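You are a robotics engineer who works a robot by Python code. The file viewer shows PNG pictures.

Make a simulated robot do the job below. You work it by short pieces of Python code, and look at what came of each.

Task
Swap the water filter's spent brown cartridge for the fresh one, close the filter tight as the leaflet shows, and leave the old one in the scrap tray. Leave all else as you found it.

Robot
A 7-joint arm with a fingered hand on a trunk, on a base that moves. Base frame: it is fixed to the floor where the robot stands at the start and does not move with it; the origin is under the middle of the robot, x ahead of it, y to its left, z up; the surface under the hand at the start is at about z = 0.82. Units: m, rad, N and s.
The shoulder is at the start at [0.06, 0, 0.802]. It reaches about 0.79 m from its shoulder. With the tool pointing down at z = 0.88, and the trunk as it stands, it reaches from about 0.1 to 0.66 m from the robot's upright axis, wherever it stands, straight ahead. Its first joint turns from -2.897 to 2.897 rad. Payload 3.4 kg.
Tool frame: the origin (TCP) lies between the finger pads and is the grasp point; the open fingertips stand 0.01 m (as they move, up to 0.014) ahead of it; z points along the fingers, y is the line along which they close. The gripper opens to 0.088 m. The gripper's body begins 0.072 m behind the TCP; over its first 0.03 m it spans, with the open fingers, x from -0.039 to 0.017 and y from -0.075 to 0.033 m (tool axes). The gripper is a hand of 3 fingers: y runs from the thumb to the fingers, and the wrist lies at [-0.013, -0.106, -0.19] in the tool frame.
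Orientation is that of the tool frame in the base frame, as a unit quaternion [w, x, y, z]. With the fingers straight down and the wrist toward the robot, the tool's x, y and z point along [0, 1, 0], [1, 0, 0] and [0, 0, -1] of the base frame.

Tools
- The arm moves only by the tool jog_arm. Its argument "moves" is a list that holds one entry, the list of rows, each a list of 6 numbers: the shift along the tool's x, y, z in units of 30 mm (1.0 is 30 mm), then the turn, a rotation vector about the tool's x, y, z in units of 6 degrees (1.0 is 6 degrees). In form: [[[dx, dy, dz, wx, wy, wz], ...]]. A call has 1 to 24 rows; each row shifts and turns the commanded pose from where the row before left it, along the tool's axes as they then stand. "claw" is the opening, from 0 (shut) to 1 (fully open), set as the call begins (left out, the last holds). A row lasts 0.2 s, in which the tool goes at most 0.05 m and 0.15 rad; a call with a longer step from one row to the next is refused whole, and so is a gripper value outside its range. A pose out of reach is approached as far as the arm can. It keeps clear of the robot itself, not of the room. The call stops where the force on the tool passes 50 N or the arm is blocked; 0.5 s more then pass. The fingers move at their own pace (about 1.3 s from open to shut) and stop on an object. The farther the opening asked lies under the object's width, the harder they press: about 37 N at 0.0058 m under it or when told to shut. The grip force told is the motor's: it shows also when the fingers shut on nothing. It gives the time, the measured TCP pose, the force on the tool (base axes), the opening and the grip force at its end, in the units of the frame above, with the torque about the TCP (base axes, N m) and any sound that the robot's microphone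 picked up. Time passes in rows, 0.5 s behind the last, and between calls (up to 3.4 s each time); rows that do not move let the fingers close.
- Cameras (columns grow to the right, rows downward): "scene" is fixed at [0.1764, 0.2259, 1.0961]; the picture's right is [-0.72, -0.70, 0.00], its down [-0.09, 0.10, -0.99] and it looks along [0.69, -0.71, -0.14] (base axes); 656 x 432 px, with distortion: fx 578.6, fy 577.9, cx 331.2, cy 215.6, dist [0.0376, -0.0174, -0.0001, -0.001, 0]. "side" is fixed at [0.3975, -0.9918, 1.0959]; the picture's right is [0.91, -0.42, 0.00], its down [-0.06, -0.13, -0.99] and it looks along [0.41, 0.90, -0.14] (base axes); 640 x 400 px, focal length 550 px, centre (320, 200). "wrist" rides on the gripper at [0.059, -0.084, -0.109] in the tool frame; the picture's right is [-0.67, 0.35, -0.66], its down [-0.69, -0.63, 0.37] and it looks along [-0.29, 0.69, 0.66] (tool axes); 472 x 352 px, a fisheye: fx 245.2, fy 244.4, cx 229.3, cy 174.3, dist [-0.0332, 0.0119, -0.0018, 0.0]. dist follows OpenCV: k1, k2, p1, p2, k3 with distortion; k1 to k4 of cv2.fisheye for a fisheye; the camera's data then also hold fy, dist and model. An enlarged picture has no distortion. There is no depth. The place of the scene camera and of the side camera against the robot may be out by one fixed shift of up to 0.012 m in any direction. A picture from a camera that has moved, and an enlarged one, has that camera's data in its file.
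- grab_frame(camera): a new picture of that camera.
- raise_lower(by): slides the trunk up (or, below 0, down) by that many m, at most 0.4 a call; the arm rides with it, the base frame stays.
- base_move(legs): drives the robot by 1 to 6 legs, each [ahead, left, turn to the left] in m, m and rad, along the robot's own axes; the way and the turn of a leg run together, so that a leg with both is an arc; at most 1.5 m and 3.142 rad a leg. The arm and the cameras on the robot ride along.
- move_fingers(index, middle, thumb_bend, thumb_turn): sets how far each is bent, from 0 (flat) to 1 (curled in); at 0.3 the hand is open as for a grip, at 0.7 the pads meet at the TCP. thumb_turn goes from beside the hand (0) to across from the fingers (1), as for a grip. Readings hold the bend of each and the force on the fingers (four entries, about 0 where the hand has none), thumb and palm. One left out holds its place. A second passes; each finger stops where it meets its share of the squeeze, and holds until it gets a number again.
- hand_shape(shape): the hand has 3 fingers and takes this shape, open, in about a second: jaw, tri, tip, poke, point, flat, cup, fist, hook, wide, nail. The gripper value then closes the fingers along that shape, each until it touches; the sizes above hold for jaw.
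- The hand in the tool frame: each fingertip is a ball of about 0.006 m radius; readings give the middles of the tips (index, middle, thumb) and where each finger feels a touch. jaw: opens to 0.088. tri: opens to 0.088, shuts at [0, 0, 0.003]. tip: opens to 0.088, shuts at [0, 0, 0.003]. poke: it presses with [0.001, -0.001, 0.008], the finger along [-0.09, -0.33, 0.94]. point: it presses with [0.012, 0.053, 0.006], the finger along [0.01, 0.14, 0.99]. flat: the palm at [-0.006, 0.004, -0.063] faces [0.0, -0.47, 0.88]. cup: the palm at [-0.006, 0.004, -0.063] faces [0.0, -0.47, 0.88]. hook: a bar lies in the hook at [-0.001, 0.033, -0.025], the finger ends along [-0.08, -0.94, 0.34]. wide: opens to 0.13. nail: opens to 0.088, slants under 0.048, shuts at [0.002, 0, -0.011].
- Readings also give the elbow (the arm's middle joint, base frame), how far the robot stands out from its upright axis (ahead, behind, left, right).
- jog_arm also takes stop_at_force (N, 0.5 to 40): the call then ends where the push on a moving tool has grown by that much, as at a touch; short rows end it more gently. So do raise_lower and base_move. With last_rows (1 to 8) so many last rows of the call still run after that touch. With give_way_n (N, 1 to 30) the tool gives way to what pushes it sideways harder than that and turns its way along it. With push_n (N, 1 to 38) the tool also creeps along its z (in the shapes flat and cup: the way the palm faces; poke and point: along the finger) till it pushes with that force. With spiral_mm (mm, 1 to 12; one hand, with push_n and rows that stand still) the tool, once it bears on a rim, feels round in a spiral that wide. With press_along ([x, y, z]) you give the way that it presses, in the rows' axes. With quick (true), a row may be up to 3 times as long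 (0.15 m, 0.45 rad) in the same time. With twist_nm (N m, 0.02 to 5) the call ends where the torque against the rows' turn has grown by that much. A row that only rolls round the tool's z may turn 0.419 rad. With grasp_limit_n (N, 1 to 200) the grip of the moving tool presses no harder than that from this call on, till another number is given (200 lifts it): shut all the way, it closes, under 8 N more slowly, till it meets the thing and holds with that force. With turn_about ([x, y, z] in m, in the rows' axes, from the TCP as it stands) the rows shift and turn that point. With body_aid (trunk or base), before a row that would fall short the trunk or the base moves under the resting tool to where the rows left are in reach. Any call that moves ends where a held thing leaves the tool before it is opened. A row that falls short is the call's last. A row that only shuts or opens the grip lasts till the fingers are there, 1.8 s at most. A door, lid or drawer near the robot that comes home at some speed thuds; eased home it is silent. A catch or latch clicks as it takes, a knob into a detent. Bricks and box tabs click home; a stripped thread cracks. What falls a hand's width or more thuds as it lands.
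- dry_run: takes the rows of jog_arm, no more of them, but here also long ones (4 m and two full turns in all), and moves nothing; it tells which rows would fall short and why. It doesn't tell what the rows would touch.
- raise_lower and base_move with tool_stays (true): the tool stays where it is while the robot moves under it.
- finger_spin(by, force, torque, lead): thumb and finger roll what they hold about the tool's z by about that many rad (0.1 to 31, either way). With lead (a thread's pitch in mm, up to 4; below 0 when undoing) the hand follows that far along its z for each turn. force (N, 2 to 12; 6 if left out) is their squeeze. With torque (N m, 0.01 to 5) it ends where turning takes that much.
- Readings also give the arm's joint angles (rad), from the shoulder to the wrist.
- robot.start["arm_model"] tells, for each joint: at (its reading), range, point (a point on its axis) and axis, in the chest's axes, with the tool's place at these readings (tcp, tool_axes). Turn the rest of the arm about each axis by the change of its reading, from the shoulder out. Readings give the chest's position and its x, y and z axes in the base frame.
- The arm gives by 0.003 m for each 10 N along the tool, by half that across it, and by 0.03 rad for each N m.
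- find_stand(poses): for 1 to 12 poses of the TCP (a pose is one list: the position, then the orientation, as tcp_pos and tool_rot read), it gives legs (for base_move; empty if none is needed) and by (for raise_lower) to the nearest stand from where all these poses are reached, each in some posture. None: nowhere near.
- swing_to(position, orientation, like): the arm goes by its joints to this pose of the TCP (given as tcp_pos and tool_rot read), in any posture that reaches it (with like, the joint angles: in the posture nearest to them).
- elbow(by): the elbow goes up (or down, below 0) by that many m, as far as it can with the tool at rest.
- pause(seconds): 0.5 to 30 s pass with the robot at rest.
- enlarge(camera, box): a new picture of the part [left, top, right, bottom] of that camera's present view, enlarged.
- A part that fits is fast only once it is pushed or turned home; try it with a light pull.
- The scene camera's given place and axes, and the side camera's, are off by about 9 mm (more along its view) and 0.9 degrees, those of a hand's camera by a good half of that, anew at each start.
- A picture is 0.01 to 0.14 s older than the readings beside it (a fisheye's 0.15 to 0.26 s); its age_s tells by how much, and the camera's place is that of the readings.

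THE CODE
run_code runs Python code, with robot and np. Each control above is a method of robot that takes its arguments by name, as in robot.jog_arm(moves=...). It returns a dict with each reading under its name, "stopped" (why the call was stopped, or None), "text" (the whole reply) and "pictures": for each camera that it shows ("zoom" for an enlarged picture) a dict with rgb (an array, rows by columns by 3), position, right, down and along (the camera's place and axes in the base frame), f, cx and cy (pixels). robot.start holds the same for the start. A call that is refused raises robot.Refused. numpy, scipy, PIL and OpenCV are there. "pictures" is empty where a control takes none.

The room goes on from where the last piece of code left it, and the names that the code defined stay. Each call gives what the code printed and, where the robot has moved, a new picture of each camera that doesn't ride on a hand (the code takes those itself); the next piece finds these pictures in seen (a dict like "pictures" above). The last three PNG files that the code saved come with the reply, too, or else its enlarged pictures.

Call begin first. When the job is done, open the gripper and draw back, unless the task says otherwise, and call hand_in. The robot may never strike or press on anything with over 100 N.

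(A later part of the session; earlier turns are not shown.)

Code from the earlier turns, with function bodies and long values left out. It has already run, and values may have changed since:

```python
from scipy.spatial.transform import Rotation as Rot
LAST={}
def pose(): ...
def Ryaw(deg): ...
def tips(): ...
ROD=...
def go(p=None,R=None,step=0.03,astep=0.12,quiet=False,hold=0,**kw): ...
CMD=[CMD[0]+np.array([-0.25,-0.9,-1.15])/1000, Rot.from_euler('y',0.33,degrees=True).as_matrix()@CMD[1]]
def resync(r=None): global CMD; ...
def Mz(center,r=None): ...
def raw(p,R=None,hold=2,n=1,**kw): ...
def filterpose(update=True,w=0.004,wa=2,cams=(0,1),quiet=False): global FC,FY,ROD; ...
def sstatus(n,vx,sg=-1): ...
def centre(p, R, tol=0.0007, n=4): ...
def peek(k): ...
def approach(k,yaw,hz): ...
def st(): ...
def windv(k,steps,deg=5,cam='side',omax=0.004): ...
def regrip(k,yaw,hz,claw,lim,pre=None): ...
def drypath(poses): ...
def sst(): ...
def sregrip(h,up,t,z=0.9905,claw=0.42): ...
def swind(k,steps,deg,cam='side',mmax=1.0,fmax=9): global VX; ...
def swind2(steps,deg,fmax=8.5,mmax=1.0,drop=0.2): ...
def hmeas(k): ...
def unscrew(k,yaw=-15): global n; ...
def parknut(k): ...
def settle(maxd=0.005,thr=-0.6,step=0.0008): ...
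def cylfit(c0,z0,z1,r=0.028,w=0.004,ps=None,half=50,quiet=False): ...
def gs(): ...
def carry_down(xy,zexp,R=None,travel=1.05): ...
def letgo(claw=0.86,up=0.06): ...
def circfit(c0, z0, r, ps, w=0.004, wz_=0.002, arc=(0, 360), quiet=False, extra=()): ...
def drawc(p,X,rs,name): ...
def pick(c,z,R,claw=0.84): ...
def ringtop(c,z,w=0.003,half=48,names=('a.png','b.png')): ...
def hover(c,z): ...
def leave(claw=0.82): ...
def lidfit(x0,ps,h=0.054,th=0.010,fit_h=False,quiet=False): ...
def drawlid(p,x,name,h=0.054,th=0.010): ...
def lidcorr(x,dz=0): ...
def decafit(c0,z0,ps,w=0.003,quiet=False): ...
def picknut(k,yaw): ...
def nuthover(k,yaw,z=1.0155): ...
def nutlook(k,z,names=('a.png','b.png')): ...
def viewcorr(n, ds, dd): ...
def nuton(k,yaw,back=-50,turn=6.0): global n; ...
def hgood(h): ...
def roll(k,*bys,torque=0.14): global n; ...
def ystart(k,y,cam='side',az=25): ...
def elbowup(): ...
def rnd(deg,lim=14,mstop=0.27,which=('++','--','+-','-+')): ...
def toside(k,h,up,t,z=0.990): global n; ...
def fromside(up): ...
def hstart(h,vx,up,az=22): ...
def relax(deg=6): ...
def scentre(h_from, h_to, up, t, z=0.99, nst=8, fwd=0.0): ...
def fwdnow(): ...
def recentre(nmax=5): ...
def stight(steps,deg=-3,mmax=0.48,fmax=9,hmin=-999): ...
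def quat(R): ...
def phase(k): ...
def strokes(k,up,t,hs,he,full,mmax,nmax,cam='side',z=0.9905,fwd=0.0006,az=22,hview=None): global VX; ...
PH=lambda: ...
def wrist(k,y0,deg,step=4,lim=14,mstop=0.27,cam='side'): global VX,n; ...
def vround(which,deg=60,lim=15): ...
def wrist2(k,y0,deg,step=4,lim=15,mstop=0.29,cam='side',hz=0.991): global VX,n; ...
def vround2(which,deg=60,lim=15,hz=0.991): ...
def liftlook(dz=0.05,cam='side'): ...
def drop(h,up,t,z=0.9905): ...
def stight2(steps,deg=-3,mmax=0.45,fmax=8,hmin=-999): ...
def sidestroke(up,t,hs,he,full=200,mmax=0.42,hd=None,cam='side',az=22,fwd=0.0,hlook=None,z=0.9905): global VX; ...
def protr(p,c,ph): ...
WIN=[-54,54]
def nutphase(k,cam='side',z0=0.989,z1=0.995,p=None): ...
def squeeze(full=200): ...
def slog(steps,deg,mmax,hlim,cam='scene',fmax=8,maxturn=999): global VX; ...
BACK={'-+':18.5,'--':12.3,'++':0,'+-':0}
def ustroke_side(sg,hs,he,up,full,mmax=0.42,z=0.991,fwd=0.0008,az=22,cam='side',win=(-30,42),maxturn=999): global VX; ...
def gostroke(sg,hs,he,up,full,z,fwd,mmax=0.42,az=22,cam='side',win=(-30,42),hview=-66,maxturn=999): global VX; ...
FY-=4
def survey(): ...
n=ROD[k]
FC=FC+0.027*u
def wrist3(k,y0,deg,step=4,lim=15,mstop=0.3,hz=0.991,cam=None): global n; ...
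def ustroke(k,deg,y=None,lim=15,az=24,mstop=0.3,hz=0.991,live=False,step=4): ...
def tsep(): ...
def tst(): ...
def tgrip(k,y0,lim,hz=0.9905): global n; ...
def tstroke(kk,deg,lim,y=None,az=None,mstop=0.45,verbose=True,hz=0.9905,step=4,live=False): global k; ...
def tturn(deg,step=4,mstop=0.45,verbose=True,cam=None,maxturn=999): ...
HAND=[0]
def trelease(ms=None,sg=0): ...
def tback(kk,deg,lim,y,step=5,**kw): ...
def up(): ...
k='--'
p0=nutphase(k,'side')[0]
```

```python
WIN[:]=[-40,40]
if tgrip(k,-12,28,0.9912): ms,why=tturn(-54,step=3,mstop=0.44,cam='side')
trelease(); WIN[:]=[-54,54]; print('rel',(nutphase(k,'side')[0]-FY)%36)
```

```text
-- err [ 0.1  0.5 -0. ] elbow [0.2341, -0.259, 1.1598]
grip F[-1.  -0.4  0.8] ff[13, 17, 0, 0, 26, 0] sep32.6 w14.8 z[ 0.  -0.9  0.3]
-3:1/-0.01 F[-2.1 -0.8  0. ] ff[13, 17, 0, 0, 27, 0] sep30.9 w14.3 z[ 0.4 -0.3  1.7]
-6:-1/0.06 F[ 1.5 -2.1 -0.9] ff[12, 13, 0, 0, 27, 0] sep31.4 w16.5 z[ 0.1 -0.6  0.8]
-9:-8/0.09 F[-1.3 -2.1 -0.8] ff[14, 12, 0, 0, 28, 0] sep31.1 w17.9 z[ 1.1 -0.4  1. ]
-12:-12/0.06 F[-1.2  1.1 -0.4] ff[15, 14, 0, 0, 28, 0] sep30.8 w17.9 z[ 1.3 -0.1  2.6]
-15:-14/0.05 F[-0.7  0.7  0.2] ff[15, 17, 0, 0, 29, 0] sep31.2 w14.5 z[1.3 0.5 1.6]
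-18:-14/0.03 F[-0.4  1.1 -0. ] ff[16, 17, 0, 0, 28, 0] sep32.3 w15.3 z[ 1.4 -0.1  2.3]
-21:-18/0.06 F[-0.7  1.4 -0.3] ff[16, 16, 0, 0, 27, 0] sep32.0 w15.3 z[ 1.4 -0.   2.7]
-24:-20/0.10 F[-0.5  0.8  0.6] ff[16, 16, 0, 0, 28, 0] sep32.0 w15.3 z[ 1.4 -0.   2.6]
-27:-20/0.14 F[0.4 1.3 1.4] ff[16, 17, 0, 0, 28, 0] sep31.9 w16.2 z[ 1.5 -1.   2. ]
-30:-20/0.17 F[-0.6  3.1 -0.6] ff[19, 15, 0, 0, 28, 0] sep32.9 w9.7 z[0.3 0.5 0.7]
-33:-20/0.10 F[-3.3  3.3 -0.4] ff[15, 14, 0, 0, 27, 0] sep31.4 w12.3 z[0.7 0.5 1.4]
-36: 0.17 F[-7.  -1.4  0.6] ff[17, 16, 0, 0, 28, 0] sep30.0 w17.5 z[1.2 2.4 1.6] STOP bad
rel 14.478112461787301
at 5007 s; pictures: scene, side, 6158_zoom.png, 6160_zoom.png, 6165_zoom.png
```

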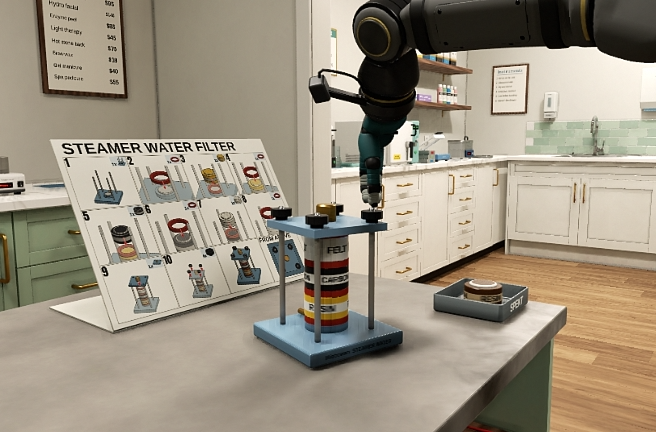

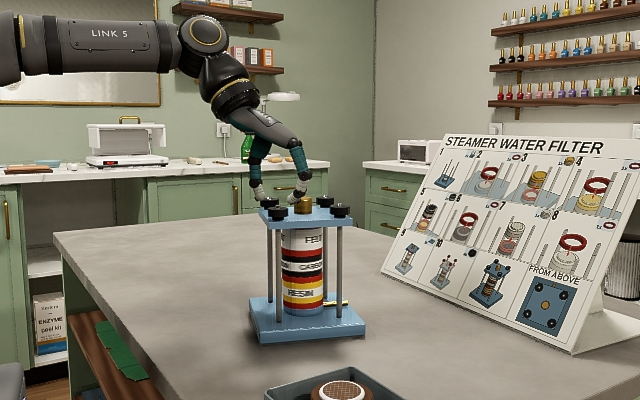

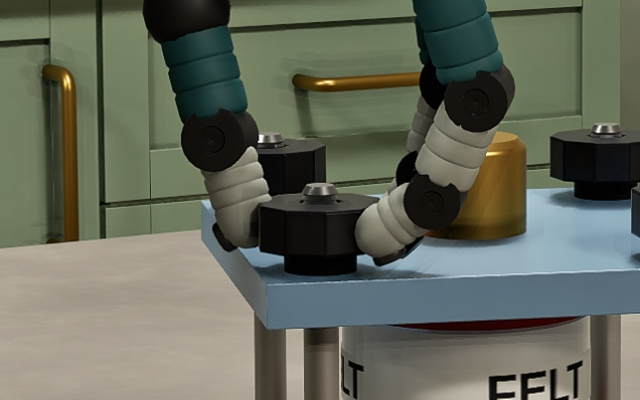

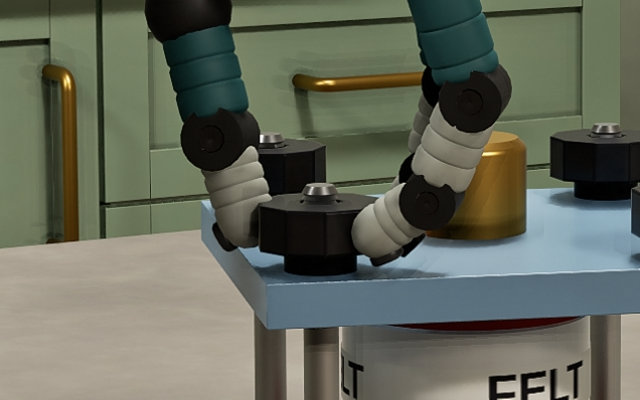

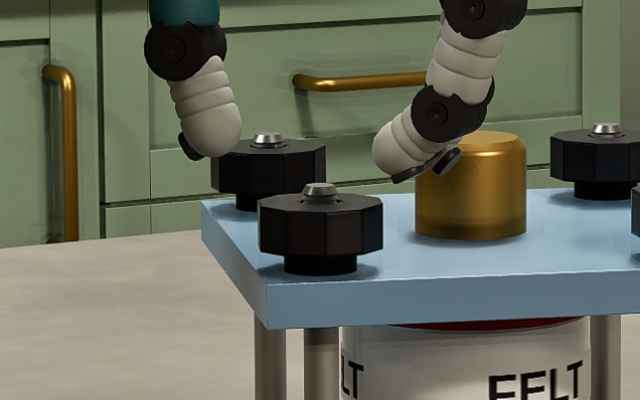

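```python
def tload(kk,y,az=16,lim=28,mstop=0.45,deg=-30,hz=0.9908,cam=None,live=False,verbose=True):
    global k
    k=kk; cam=cam or ('scene' if k=='-+' else 'side'); WIN[:]=[-54,54]
    p0=nutphase(k,cam)[0]; y0=y+((p0+az-y+18)%36-18); ms=[]; why='nogrip'; WIN[:]=[-40,40]
    if tgrip(k,y0,lim,hz): ms,why=tturn(deg,step=3,mstop=mstop,cam=cam if live else None,verbose=verbose)
    trelease(); WIN[:]=[-54,54]; p1=nutphase(k,cam)[0]
    print('   ',k,'rel',round((p0-FY)%36,1),'->',round((p1-FY)%36,1),'peak',round(max(ms),2) if ms else None,why); return ms,why
ms,why=tload('--',-25,live=True)
```

```text
-- err [0.4 0.2 0.2] elbow [0.233, -0.2587, 1.1615]
grip F[ 1.6 -0.3 -0.3] ff[14, 14, 0, 0, 26, 0] sep32.5 w11.9 z[-0.4  0.2  1.5]
-3:0/0.01 F[ 3.2  0.3 -0.5] ff[12, 15, 0, 0, 26, 0] sep30.3 w15.3 z[0.  0.8 1.9]
-6:-1/0.05 F[3.1 0.3 0.2] ff[15, 14, 0, 0, 26, 0] sep31.2 w13.9 z[0.8 0.8 1.9]
-9:-1/0.14 F[0.8 1.  1.2] ff[13, 11, 0, 0, 22, 0] sep29.6 w19.8 z[0.2 0.7 1.1]
-12:-2/0.16 F[-2.8  2.9 -0.5] ff[18, 19, 0, 0, 26, 0] sep31.4 w14.2 z[-1.8 -0.1  0.2]
-15:-2/0.21 F[-2.5  0.1 -0.2] ff[17, 18, 0, 0, 26, 0] sep32.2 w15.7 z[0.3 1.8 3. ]
-18:-2/0.27 F[-1.2  0.8 -0.1] ff[17, 16, 0, 0, 26, 0] sep30.9 w15.7 z[0.3 1.8 3.3]
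-20:-2/0.19 F[-3.5  2.3 -0.3] ff[21, 22, 0, 0, 29, 0] sep32.3 w12.9 z[-0.8  0.6  2.1]
-23:-1/0.34 F[-1.1  2.3 -0.3] ff[20, 17, 0, 0, 28, 0] sep33.0 w13.6 z[-1.1 -0.8  1.2]
-25:-1/0.30 F[-3.1  1.8 -0.4] ff[21, 20, 0, 0, 29, 0] sep32.6 w13.9 z[0.2 1.1 2.3]
-27: 0.22 F[7.  5.3 0.7] ff[14, 17, 0, 0, 20, 0] sep30.9 w14.6 z[2.8 2.3 3.3] STOP bad
    -- rel 14.5 -> 18.0 peak 0.34 bad
at 5033 s; pictures: scene, side, 6205_zoom.png, 6207_zoom.png, 6212_zoom.png
```

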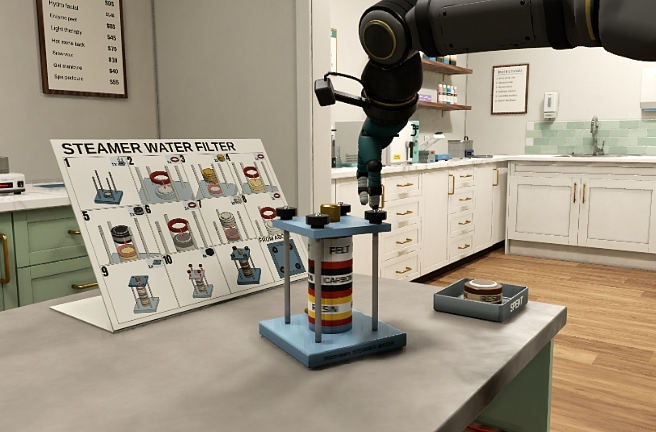

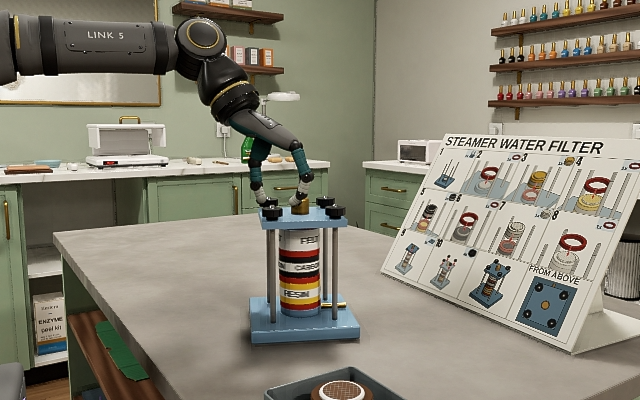

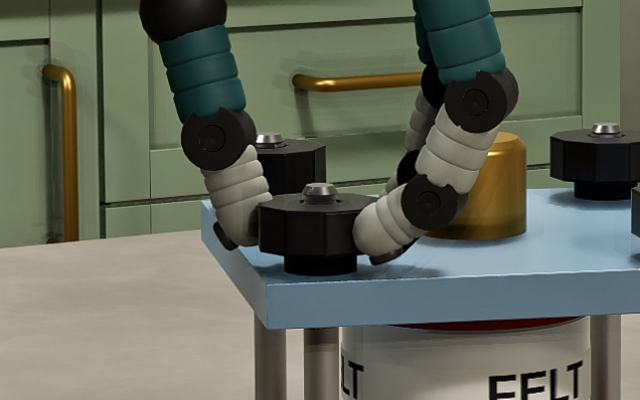

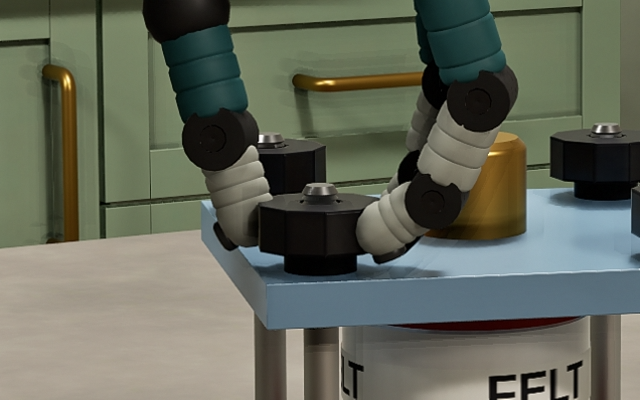

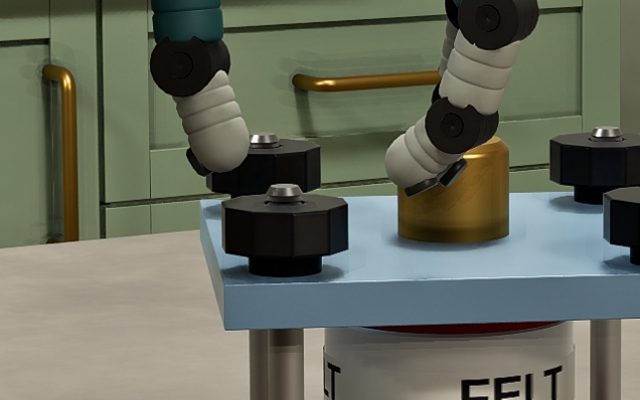

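```python
up(); elbowup(); FY-=3; FC=FC+np.array([-0.003,0.001]); filterpose(w=0.005,wa=4); filterpose(w=0.002,wa=1)
print('from start',(FC-[0.6923,-0.2926])*1000,FY+6.9); survey()
ms,why=tback('+-',-80,20,20,step=8,hz=0.9908,mstop=0.3)
up(); elbowup()
ms,why=tback('+-',-64,20,15,step=8,hz=0.9908,mstop=0.3)
```

```text
!! ['out of reach, approached as far as the arm can: row 1']
filter [ 0.688  -0.2955] -15.95 score 74.74 shift mm [-2.17 -3.23]
filter [ 0.688  -0.2955] -15.94 score 74.4 shift mm [-0.    0.02]
from start [-4.3092 -2.8983] -9.038068122825145
-- abs (np.float64(6.0), np.float64(3.55)) rel 21.9 (array([986.79, 986.85]), 1000.88, np.float64(14.06))
-+ abs (np.float64(9.0), np.float64(3.56)) rel 24.9 (array([987.34, 987.31]), 999.98, np.float64(12.65))
+- abs (np.float64(4.0), np.float64(3.38)) rel 19.9 (array([987.01, 987.17]), 1001.07, np.float64(13.98))
++ abs (np.float64(12.0), np.float64(3.25)) rel 27.9 (array([987.59, 987.58]), 1000.14, np.float64(12.55))
+- err [ 0.3 -2.1  1.4] elbow [0.3266, -0.3248, 1.1172]
grip F[1.1 1.9 0.1] ff[12, 7, 0, 0, 18, 0] sep31.4 w18.2 z[1.  1.7 2.9]
-8:0.07 -16:0.09 -24:0.12 -26:0.09 -34:0.13 -36:0.10 -44:0.10 -52:0.15 -54:0.19 -56:0.15 -58:0.21 -60:0.16 -62:0.16 -64:0.17 -66:0.19 -68:0.19 -70:0.20 -72:0.19 -74:0.19 -76:0.19 -78:0.18 -80:0.18 done
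   az 16 phase rel 19.9 -> 22.9 d mod36 -3.0 (array([986.82, 986.96]), 1001.1, np.float64(14.21))
    +- est -71 d -69.0 BACK 98.0
   !! ['out of reach, approached as far as the arm can: row 1']
+- err [0.1 1.5 0.9] elbow [0.3207, -0.3084, 1.1287]
grip F[ 1.7 -1.3 -0.6] ff[9, 9, 0, 0, 18, 0] sep31.7 w15.0 z[2.5 2.3 1.5]
-8:0.03 -16:0.15 -18:0.22 -20:0.20 -22: 0.02 F[ 3.8  9.5 -0.6] ff[6, 8, 0, 0, 7, 0] sep17.4 w15.5 z[ 0.5 -0.1  7.1] STOP bad
   az 8 phase rel 22.9 -> 28.9 d mod36 30.0 (array([986.82, 986.96]), 1001.09, np.float64(14.2))
    +- est -15 d -30.0 BACK 68.0
at 5096 s; pictures: scene, side, 6282_zoom.png, 6310_zoom.png, 6311_zoom.png
```

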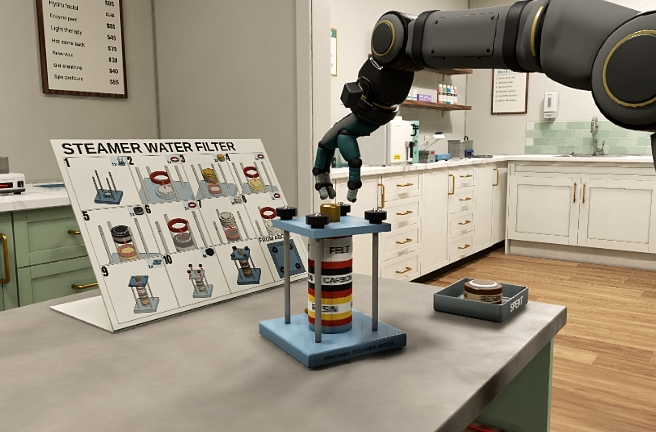

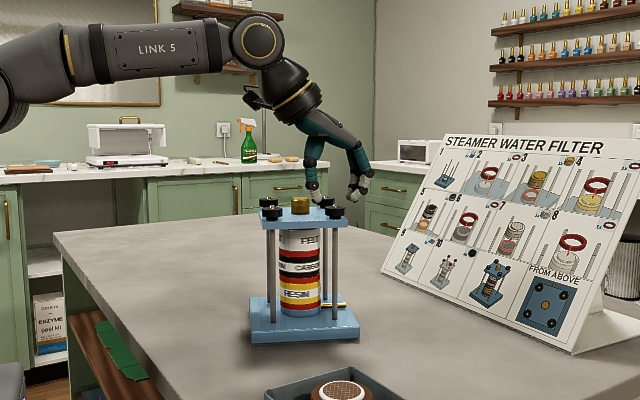

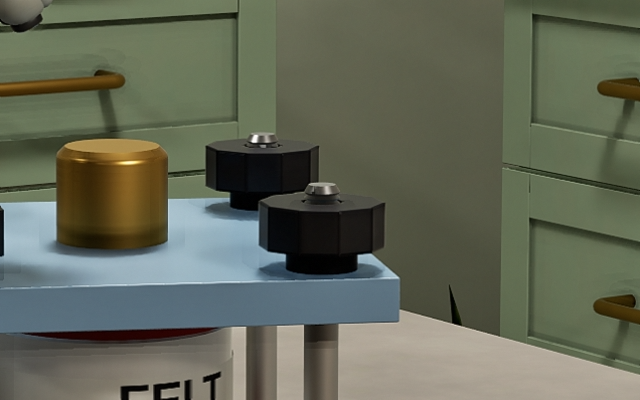

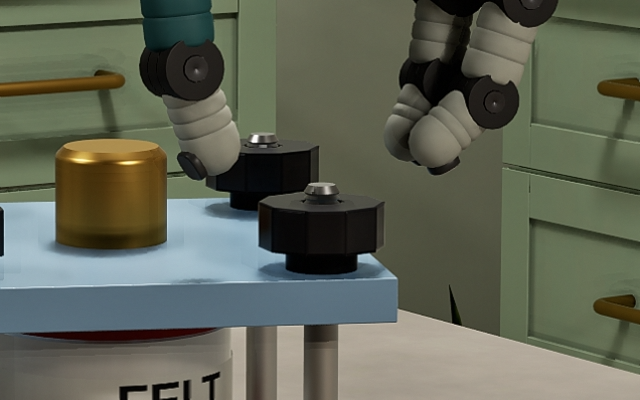

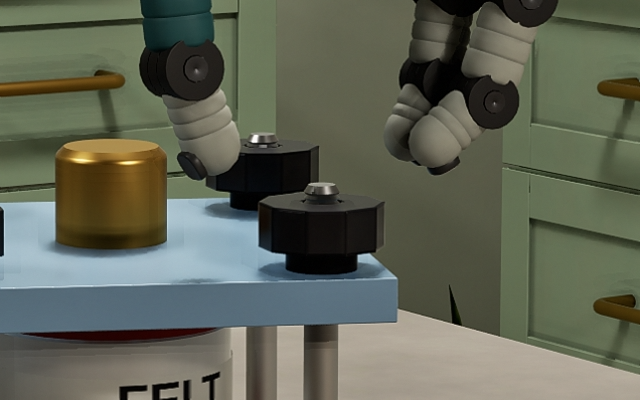

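```python
BACK['+-']=104.0; BACK['--']=7.0
def approach(k,yaw,hz):
    n=ROD[k]; z=hz+0.0025; R=Ryaw(yaw-7)
    if np.linalg.norm(CMD[0][:2]-n)>0.01:
        go([*CMD[0][:2],1.03],step=0.015,quiet=True,claw=0.42); go([*n,1.03],R,quiet=True)
    go([*n,z+0.018],R,quiet=True,claw=0.42,step=0.01); centre([*n,z+0.018],R,n=2)
    r=go([*n,z+0.001],R,stop_at_force=4,step=0.005,quiet=True)
    if r['stopped']: print('STOP',r['stopped']); return False
    p=np.array([*n,z]); raw(p,R,hold=1)
    for rep in range(2):
        es=[]; er=[]
        ys=np.linspace(yaw-7,yaw,6)[1:] if rep==0 else yaw+np.array([-2,-4,-2,0.])
        for y in ys:
            Rg=Ryaw(y); raw(p,Rg,hold=0); es.append(pose()[0]-p); er.append(Rot.from_matrix(pose()[1]@Rg.T).as_rotvec())
        e=np.mean(es,0); CMD[0]=p+e*(1 if rep==0 else 0.8); CMD[1]=Rot.from_rotvec(np.mean(er,0)).as_matrix()@Rg
        raw(p,Rg,hold=1)
        if np.linalg.norm(e)<0.0012: break
    print(k,'err',(e*1000).round(1),'elbow',LAST['elbow']); return True
up(); elbowup(); filterpose(w=0.002,wa=1)
ms,why=tback('+-',-80,26,18,step=6,hz=0.9903,mstop=0.42)
```

```text
!! ['out of reach, approached as far as the arm can: row 1']
filter [ 0.688  -0.2955] -15.99 score 74.57 shift mm [-0.03 -0.03]
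+- err [-0.9 -0.7 -0.7] elbow [0.3271, -0.3078, 1.1238]
grip F[ 1.7 -0.9  0.3] ff[14, 13, 0, 0, 25, 0] sep31.8 w15.6 z[-1.4 -0.3 -0.2]
-6:0.04 -12:0.11 -18:0.14 -24:0.21 -30:0.19 -36:0.21 -42:0.21 -48:0.21 -54:0.22 -60:0.23 -62:0.22 -68:0.26 -70:0.26 -72:0.24 -74:0.23 -76:0.23 -78:0.23 -80:0.26 done
   az 4 phase rel 29.5 -> 32.0 d mod36 -2.5 (array([986.63, 986.75]), 1001.1, np.float64(14.42))
    +- est -68 d -70.0 BACK 34.0
at 5135 s; pictures: scene, side, 6320_zoom.png, 6368_zoom.png, 6369_zoom.png
```

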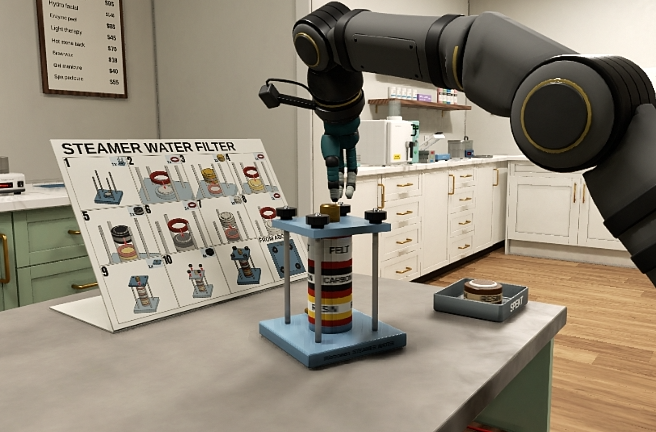

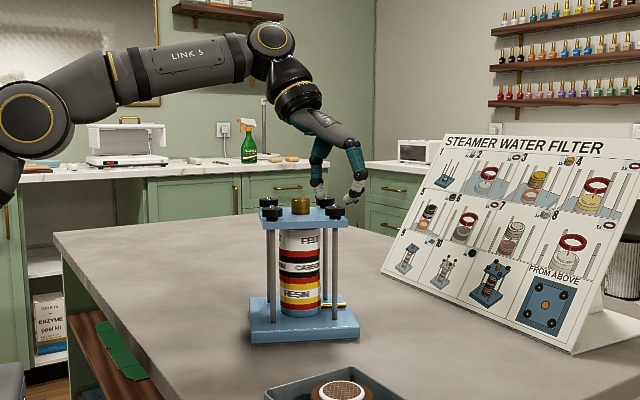

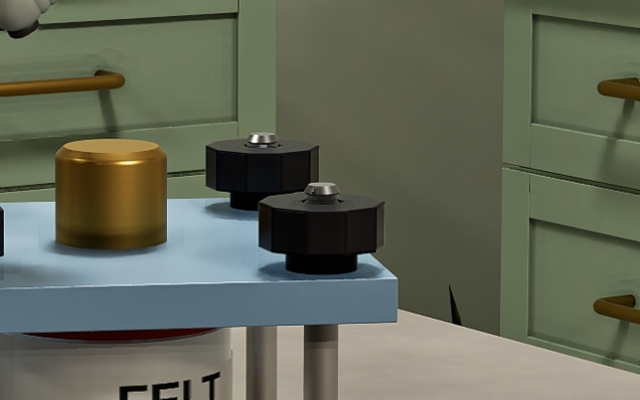

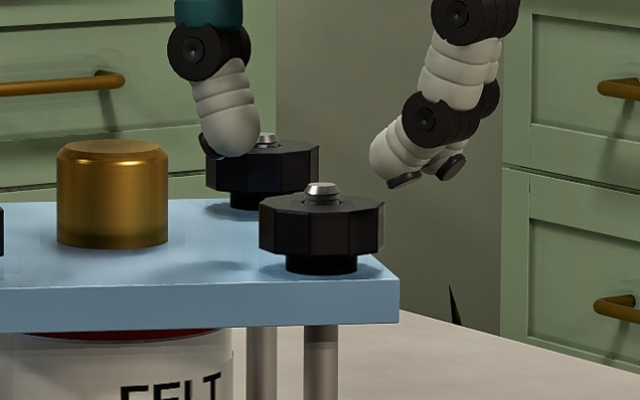

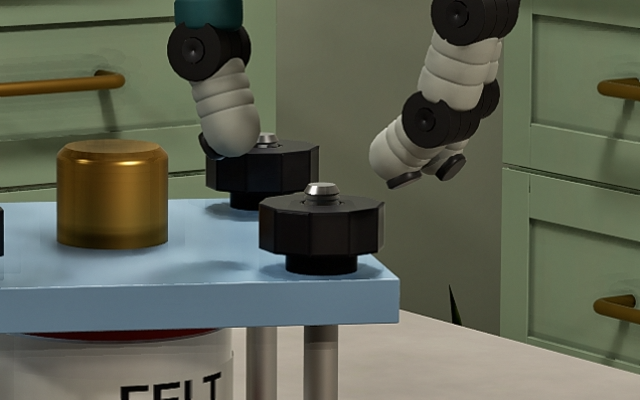

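```python
up(); elbowup()
ms,why=tload('+-',5,az=2,lim=30,mstop=0.57,deg=-72,hz=0.9903,live=True)
```

```text
!! ['out of reach, approached as far as the arm can: row 1']
+- err [ 0.4 -0.7  0.4] elbow [0.3305, -0.2946, 1.1233]
grip F[3.8 0.  0. ] ff[16, 13, 0, 0, 27, 0] sep31.8 w13.4 z[-0.1 -0.6  1. ]
-3:0/0.07 F[ 4.   0.8 -0.3] ff[16, 14, 0, 0, 27, 0] sep32.0 w13.4 z[-0.1 -0.6  0.3]
-6:0/0.05 F[ 3.5  0.4 -1.2] ff[16, 16, 0, 0, 28, 0] sep31.8 w13.8 z[-1.6 -0.9  0.5]
-9:0/0.09 F[ 4.7  0.8 -1.2] ff[16, 16, 0, 0, 28, 0] sep31.9 w14.8 z[0.3 1.5 2.6]
-12:2/0.00 F[ 1.8 -0.1 -0.1] ff[14, 16, 0, 0, 26, 0] sep31.5 w12.4 z[1.5 0.8 2. ]
-15:-0/0.07 F[-1.8  2.  -0.4] ff[13, 18, 0, 0, 26, 0] sep30.8 w15.7 z[-0.5 -0.3  1.7]
-18:-2/0.13 F[-2.  -1.9  0.4] ff[12, 12, 0, 0, 26, 0] sep29.1 w21.2 z[-0.6 -0.7 -0. ]
-21:-2/0.26 F[-0.7 -1.9 -0.7] ff[22, 18, 0, 0, 27, 0] sep28.7 w19.4 z[-1.   0.  -0.3]
-24:-6/0.20 F[-1.7 -2.6 -0.1] ff[19, 16, 0, 0, 27, 0] sep29.1 w19.8 z[ 0.8  0.1 -0.2]
-27:-10/0.20 F[-1.6  0.9  0.4] ff[21, 17, 0, 0, 27, 0] sep28.7 w17.5 z[0.9 0.7 0.9]
-30: 0.03 F[ 0.2 11.4  2.2] ff[14, 9, 0, 0, 0, 0] sep14.6 w10.0 z[0.9 3.3 9.5] STOP bad
    +- rel 32.5 -> 3.5 peak 0.26 bad
at 5168 s; pictures: scene, side, 6415_zoom.png, 6417_zoom.png, 6422_zoom.png
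```

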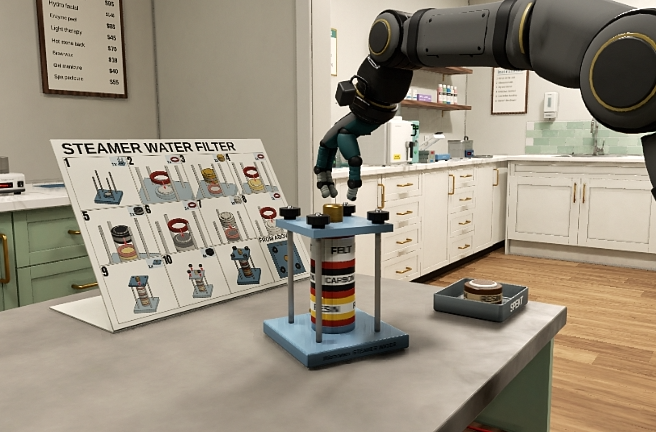

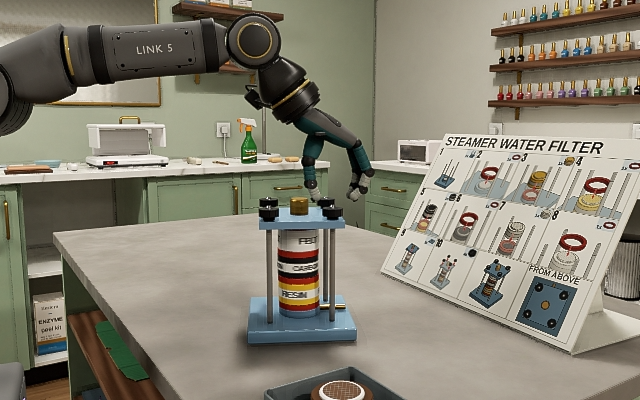

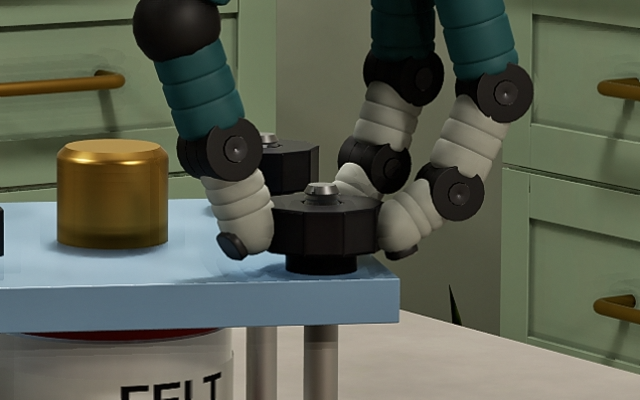

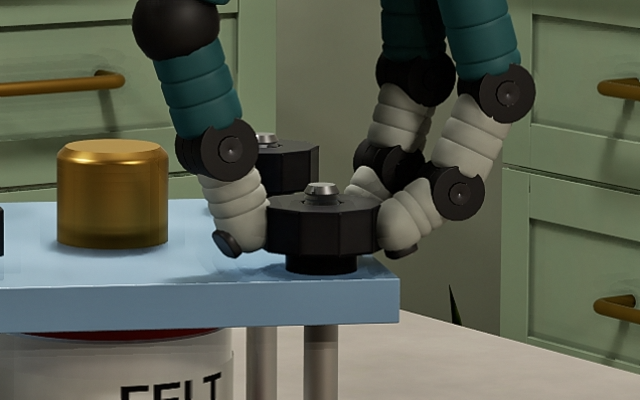

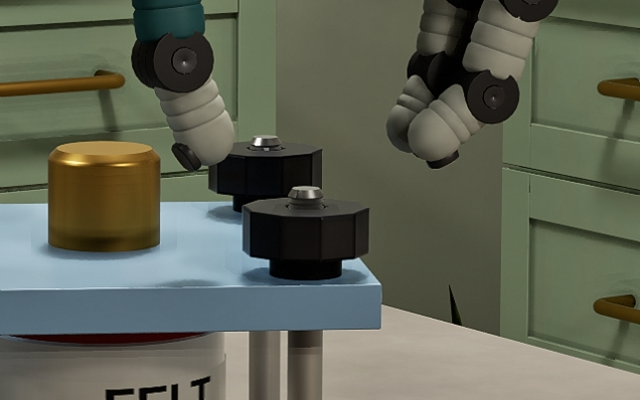

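```python
up(); elbowup(); FY-=3; FC=FC+np.array([-0.003,-0.001]); filterpose(w=0.005,wa=4); filterpose(w=0.002,wa=1)
print('from start',(FC-[0.6923,-0.2926])*1000,FY+6.9); survey()
```

```text
!! ['out of reach, approached as far as the arm can: row 1']
filter [ 0.685  -0.2978] -18.95 score 79.59 shift mm [ 0.08 -1.31]
filter [ 0.685  -0.2978] -18.94 score 79.59 shift mm [-0.01  0.01]
from start [-7.2636 -5.2274] -12.041863240133955
-- abs (np.float64(3.0), np.float64(3.47)) rel 21.9 (array([986.77, 986.84]), 1000.86, np.float64(14.06))
-+ abs (np.float64(6.5), np.float64(3.65)) rel 25.4 (array([987.4 , 987.38]), 999.99, np.float64(12.6))
+- abs (np.float64(5.0), np.float64(3.38)) rel 23.9 (array([986.61, 986.76]), 1001.16, np.float64(14.48))
++ abs (np.float64(9.5), np.float64(3.33)) rel 28.4 (array([987.59, 987.56]), 1000.15, np.float64(12.57))
at 5172 s; pictures: scene, side, 6433_zoom.png, 6434_zoom.png, 6435_zoom.png
```

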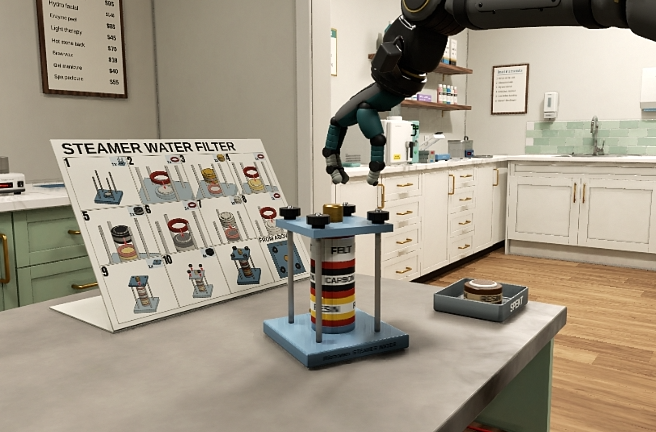

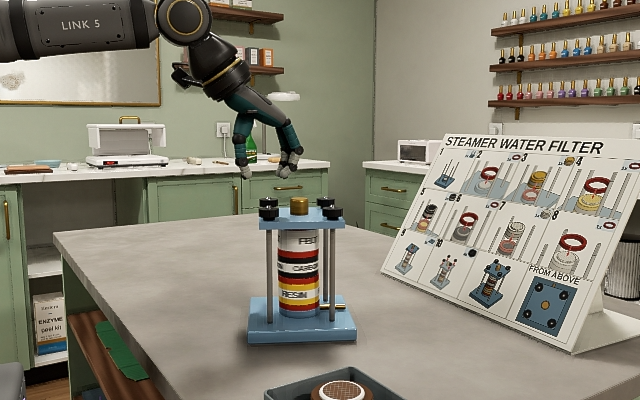

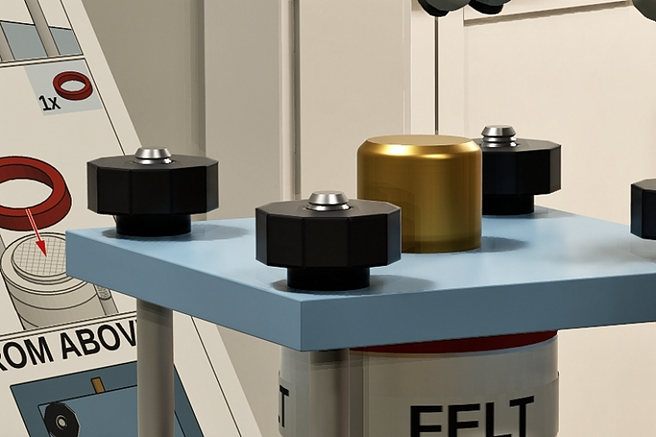

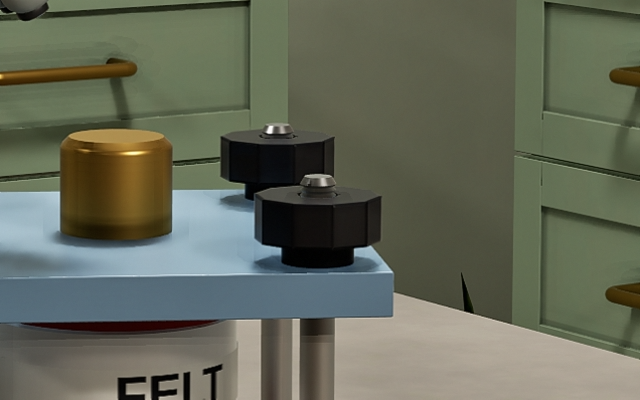

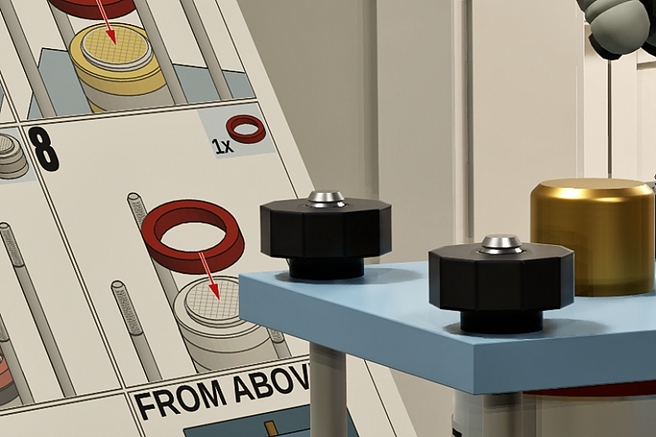

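```python
BACK['+-']=26.0
def tgrip(k,y0,lim,hz=0.9903):
    global n
    n=ROD[k]
    if not approach(k,y0,hz): return False
    for l in (7,12,17,22,26,30,34,200):
        l=min(l,lim)
        r=go(claw=0.0,hold=4 if l==7 else 2,grasp_limit_n=l,quiet=True); T=tips()
        if r['stopped'] or tsep()<0.0285 or T[:,2].max()>0.994 or np.linalg.norm(r['ft_force'][:2])>6 or abs(r['ft_force'][2])>12:
            print('abort at',l,tst()); go(claw=0.42,hold=2,quiet=True); resync(); return False
        if l>=12:
            for j in range(2):
                F=np.array(r['mean force'][:2])
                if np.linalg.norm(F)<1.2: break
                r=raw(CMD[0]+np.array([*(0.00025*F),0]),hold=3)
        if l>=lim: break
    print('grip',tst()); return True
for j in range(3):
    up(); elbowup()
    ms,why=tback('++',-88,20,22,step=8,hz=0.9912-0.0003*j,mstop=0.42)
    if why!='done': break
```

```text
!! ['out of reach, approached as far as the arm can: row 1']
++ err [ 0.4  0.1 -1.2] elbow [0.3446, -0.2762, 1.118]
grip F[ 0.4 -0.2 -0.6] ff[8, 8, 0, 0, 16, 0] sep33.1 w14.5 z[0.4 0.  1.3]
-8:0.01 -16:0.01 -24:-0.00 -32:0.06 -40:0.06 -48:0.05 -56:0.03 -64:0.05 -72:0.02 -80:0.04 -88:0.07 done
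   az 13 phase rel 27.9 -> 11.4 d mod36 16.5 (array([987.46, 984.03]), 1001.04, np.float64(15.3))
    ++ est -83 d -88.5 BACK 214.0
   !! ['out of reach, approached as far as the arm can: row 1 (row 1: the arm is stretched; short by 0.013 m and 0.0 rad)']
   !! ['out of reach, approached as far as the arm can: row 1 (row 1: the arm is stretched; short by 0.007 m and 0.0 rad)']
   !! ['out of reach, approached as far as the arm can: row 1']
++ err [0.1 0.7 0.2] elbow [0.3503, -0.2557, 1.1169]
grip F[ 0.6 -0.4  0. ] ff[8, 5, 0, 0, 13, 0] sep33.1 w14.9 z[-0.   0.3  1.3]
-8:0.06 -16:0.07 -24:0.03 -32:0.01 -40:0.04 -48:0.07 -56:0.11 -64:0.15 -72:0.13 -80:0.15 -88:0.15 done
   az 31 phase rel 9.9 -> 35.9 d mod36 10.0 (array([987.19, 983.99]), 1001.04, np.float64(15.45))
    ++ est -80 d -82.0 BACK 132.0
   !! ['out of reach, approached as far as the arm can: row 1 (row 1: the arm is stretched; short by 0.011 m and 0.0 rad)']
   !! ['out of reach, approached as far as the arm can: row 1 (row 1: the arm is stretched; short by 0.013 m and 0.0 rad)']
   !! ['out of reach, approached as far as the arm can: row 1']
++ err [-0.3  0.9 -0.3] elbow [0.3559, -0.231, 1.1105]
grip F[-0.9  0.7 -0. ] ff[9, 9, 0, 0, 17, 0] sep31.9 w15.4 z[-0.  -0.3  1.7]
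-8:0.12 -16:0.19 -24:0.17 -32:0.20 -40:0.15 -48:0.19 -56:0.23 -58:0.24 -60:0.25 -62: 0.19 F[ 6.1  3.1 -0.1] ff[8, 11, 0, 0, 11, 0] sep28.6 w16.9 z[0.5 0.7 1.8] STOP bad
   az 6 phase rel 34.9 -> 28.4 d mod36 6.5 (array([987.07, 983.98]), 1001.04, np.float64(15.52))
    ++ est -51 d -42.5 BACK 89.5
at 5277 s; pictures: scene, side, 6536_zoom.png, 6574_zoom.png, 6575_zoom.png
```

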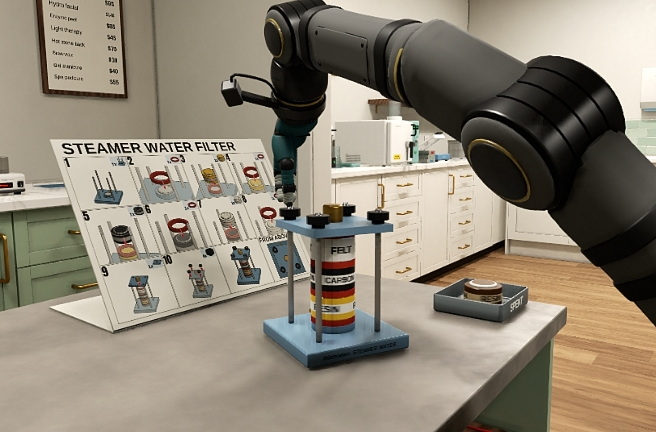

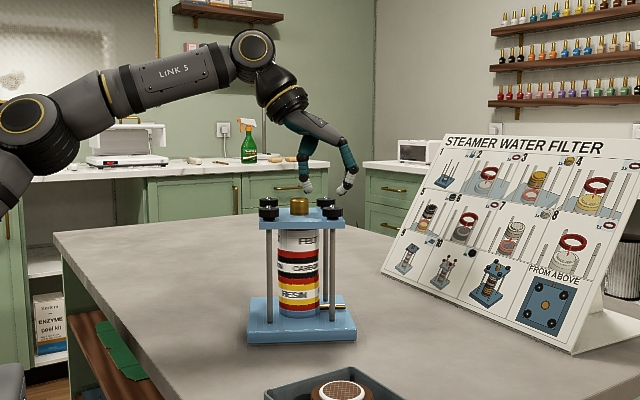

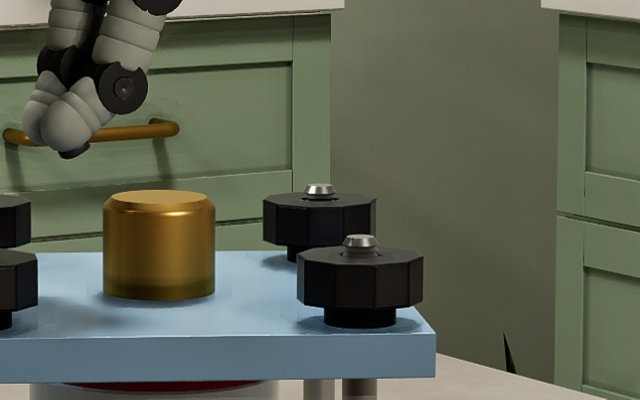

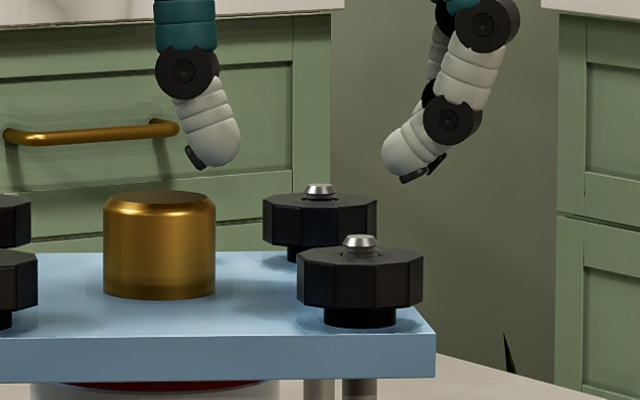

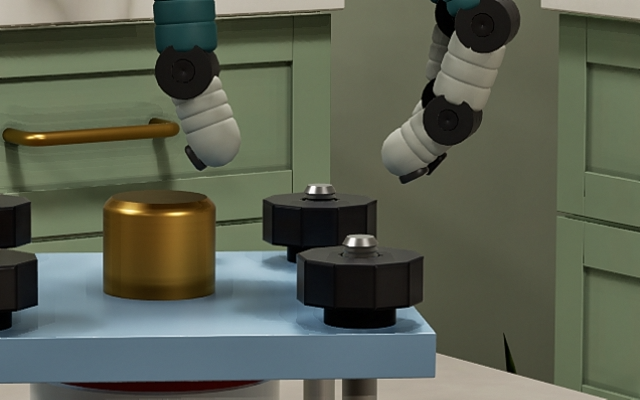

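```python
up(); elbowup(); filterpose(w=0.002,wa=1)
ms,why=tload('+-',-8,az=5,lim=26,mstop=0.55,deg=-60,hz=0.9899,live=True)
```

```text
!! ['out of reach, approached as far as the arm can: row 1']
filter [ 0.685  -0.2978] -18.96 score 79.36 shift mm [-0.   -0.01]
+- err [ 0.6  0.2 -0.3] elbow [0.3255, -0.1998, 1.1255]
grip F[ 0.7  0.9 -0.6] ff[8, 9, 0, 0, 15, 0] sep32.4 w16.0 z[-1.  -1.1 -0.3]
   !! ['stopped in row 1: the held thing left the tool; the commanded pose is now the measured one']
stopped in row 1: the held thing left the tool; the commanded pose is now the measured one
-3:0/-0.02 F[-0.3 -1.6  0.6] ff[7, 9, 0, 0, 17, 0] sep33.4 w14.6 z[-0.9 -1.   0.5]
-6:-0/0.03 F[1.  1.1 0.1] ff[9, 9, 0, 0, 16, 0] sep31.7 w14.2 z[-0.7 -0.5  0.4]
-9:-0/-0.01 F[-1.1  0.3 -0.2] ff[11, 14, 0, 0, 23, 0] sep32.3 w15.1 z[-1.4 -0.7  0.2]
-12:-0/0.14 F[ 0.5  1.8 -0.5] ff[11, 14, 0, 0, 23, 0] sep31.4 w15.7 z[-1.1 -0.8  0.1]
-15:-1/0.14 F[ 0.6 -1.7 -0.1] ff[12, 10, 0, 0, 23, 0] sep30.9 w18.3 z[-1.1 -1.6  0.3]
-18:-21/0.22 F[ 1.6 -0.7 -0.2] ff[14, 11, 0, 0, 23, 0] sep31.0 w15.7 z[-1.8 -1.9  0. ]
-21:-24/0.25 F[2.1 0.5 0.1] ff[15, 11, 0, 0, 22, 0] sep30.8 w15.8 z[-1.1 -1.7  0.2]
-24:-26/0.26 F[-1.7 -1.7 -0.4] ff[15, 11, 0, 0, 24, 0] sep31.5 w15.8 z[-1.2 -1.8 -0.9]
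-27:-32/0.22 F[0.5 0.7 1. ] ff[16, 12, 0, 0, 23, 0] sep31.5 w15.8 z[-1.1 -1.7 -0.8]
-30:-35/0.23 F[0.9 1.3 0.5] ff[16, 11, 0, 0, 24, 0] sep31.5 w15.8 z[-1.  -1.6 -0.7]
-33:-38/0.25 F[ 3.1  2.6 -0.8] ff[16, 12, 0, 0, 22, 0] sep31.1 w15.8 z[-1.  -1.6  0.4]
-36:-40/0.27 F[2. 1. 0.] ff[15, 12, 0, 0, 23, 0] sep31.1 w15.8 z[-1.  -1.6  0.4]
-39:-46/0.22 F[1.8 1.2 0.1] ff[15, 12, 0, 0, 23, 0] sep31.1 w15.8 z[-1.1 -1.7  0.5]
-42:-48/0.25 F[1.4 0.6 0.5] ff[15, 12, 0, 0, 23, 0] sep31.1 w15.8 z[-0.9 -1.5  0.5]
-45:-58/0.25 F[ 1.   0.6 -0.3] ff[15, 12, 0, 0, 23, 0] sep31.0 w16.7 z[-0.7 -1.4  0.6]
-48:-66/0.30 F[ 3.4  2.6 -0.4] ff[16, 13, 0, 0, 23, 0] sep31.3 w16.0 z[-0.7 -1.5  0.5]
-51:-67/0.32 F[ 1.6 -0.1  0.2] ff[16, 13, 0, 0, 24, 0] sep31.8 w16.2 z[-1.6 -1.9  0.3]
-54:-58/0.21 F[1.4 2.5 0. ] ff[19, 16, 0, 0, 25, 0] sep32.5 w14.1 z[-1.8 -1.4  0.3]
-57:-58/0.28 F[0.3 2.  0.7] ff[20, 16, 0, 0, 28, 0] sep32.5 w13.6 z[-1.2 -1.4  0.4]
-60: 0.04 F[ 5.4 13.3  2.3] ff[21, 12, 0, 0, 0, 0] sep14.8 w10.6 z[-1.3 -1.3  6.8] STOP bad
   !! ['out of reach, approached as far as the arm can: row 3 (row 3: the arm is stretched; short by 0.008 m and 0.0 rad)']
    +- rel 24.0 -> 12.0 peak 0.32 bad
at 5325 s; pictures: scene, side, 6646_zoom.png, 6648_zoom.png, 6653_zoom.png
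```

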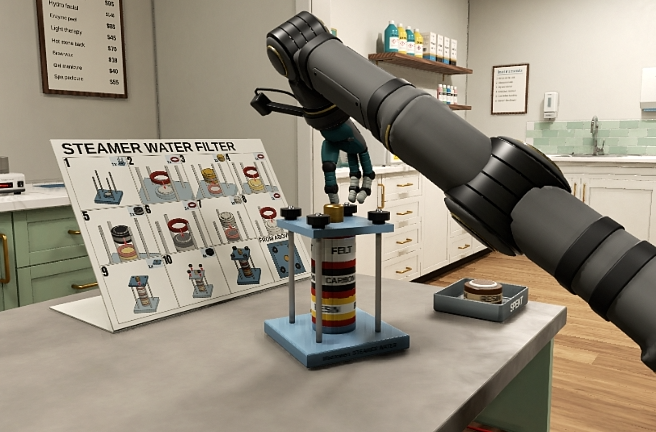

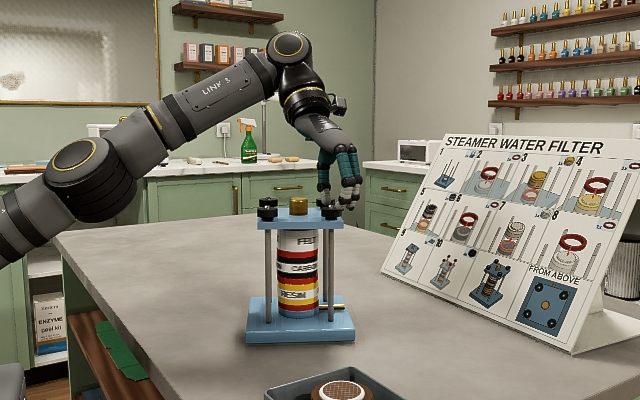

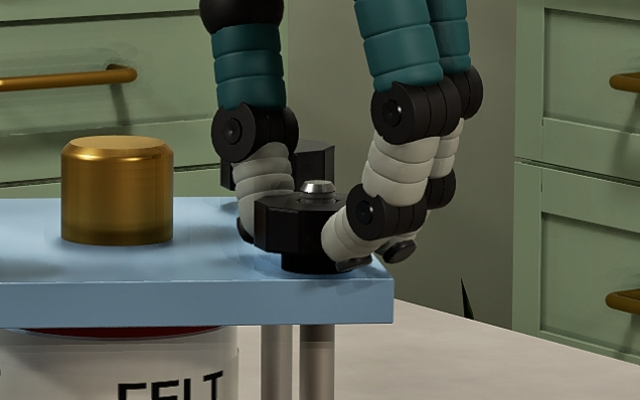

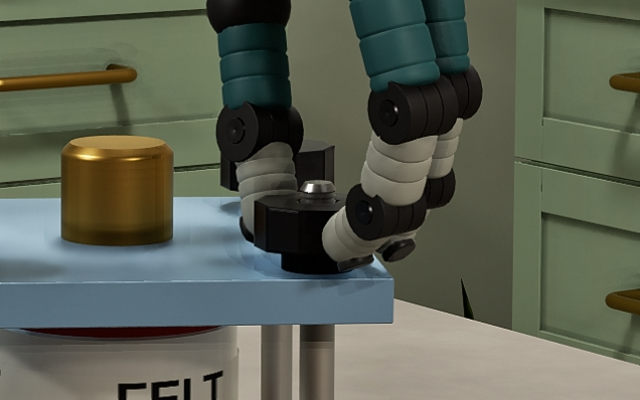

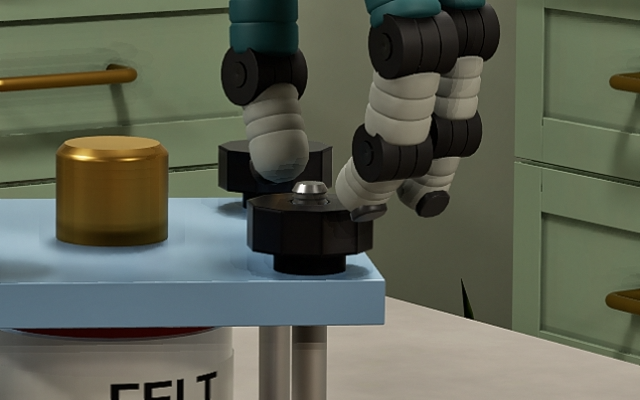

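```python
resync(); go([CMD[0][0]-0.01,CMD[0][1],1.025],quiet=True,step=0.01); go([CMD[0][0]-0.04,CMD[0][1],1.035],Ryaw(-50),quiet=True,step=0.012,astep=0.08); elbowup(); print(LAST['elbow'],LAST['joint angles'])
FY-=1; FC=FC+np.array([-0.001,0.0]); filterpose(w=0.003,wa=3); filterpose(w=0.002,wa=1)
print('from start',(FC-[0.6923,-0.2926])*1000,FY+6.9); survey()
```

```text
!! ['out of reach, approached as far as the arm can: row 1']
[0.2353, -0.2507, 1.1596] [-1.121, 0.028, -1.292, 1.443, 0.147, 1.054, -0.199]
filter [ 0.6837 -0.2979] -19.77 score 72.94 shift mm [-0.3  -0.03]
filter [ 0.6837 -0.2979] -19.77 score 72.95 shift mm [0. 0.]
from start [-8.5621 -5.2695] -12.867210850661388
-- abs (np.float64(2.0), np.float64(3.27)) rel 21.8 (array([986.81, 986.9 ]), 1000.86, np.float64(14.01))
-+ abs (np.float64(6.0), np.float64(3.52)) rel 25.8 (array([987.33, 987.33]), 999.99, np.float64(12.67))
+- abs (np.float64(2.0), np.float64(3.42)) rel 21.8 (array([986.55, 986.75]), 1001.16, np.float64(14.5))
++ abs (np.float64(9.5), np.float64(3.46)) rel 29.3 (array([986.91, 986.88]), 1000.15, np.float64(13.25))
at 5332 s; pictures: scene, side, 6665_zoom.png, 6666_zoom.png, 6667_zoom.png
```

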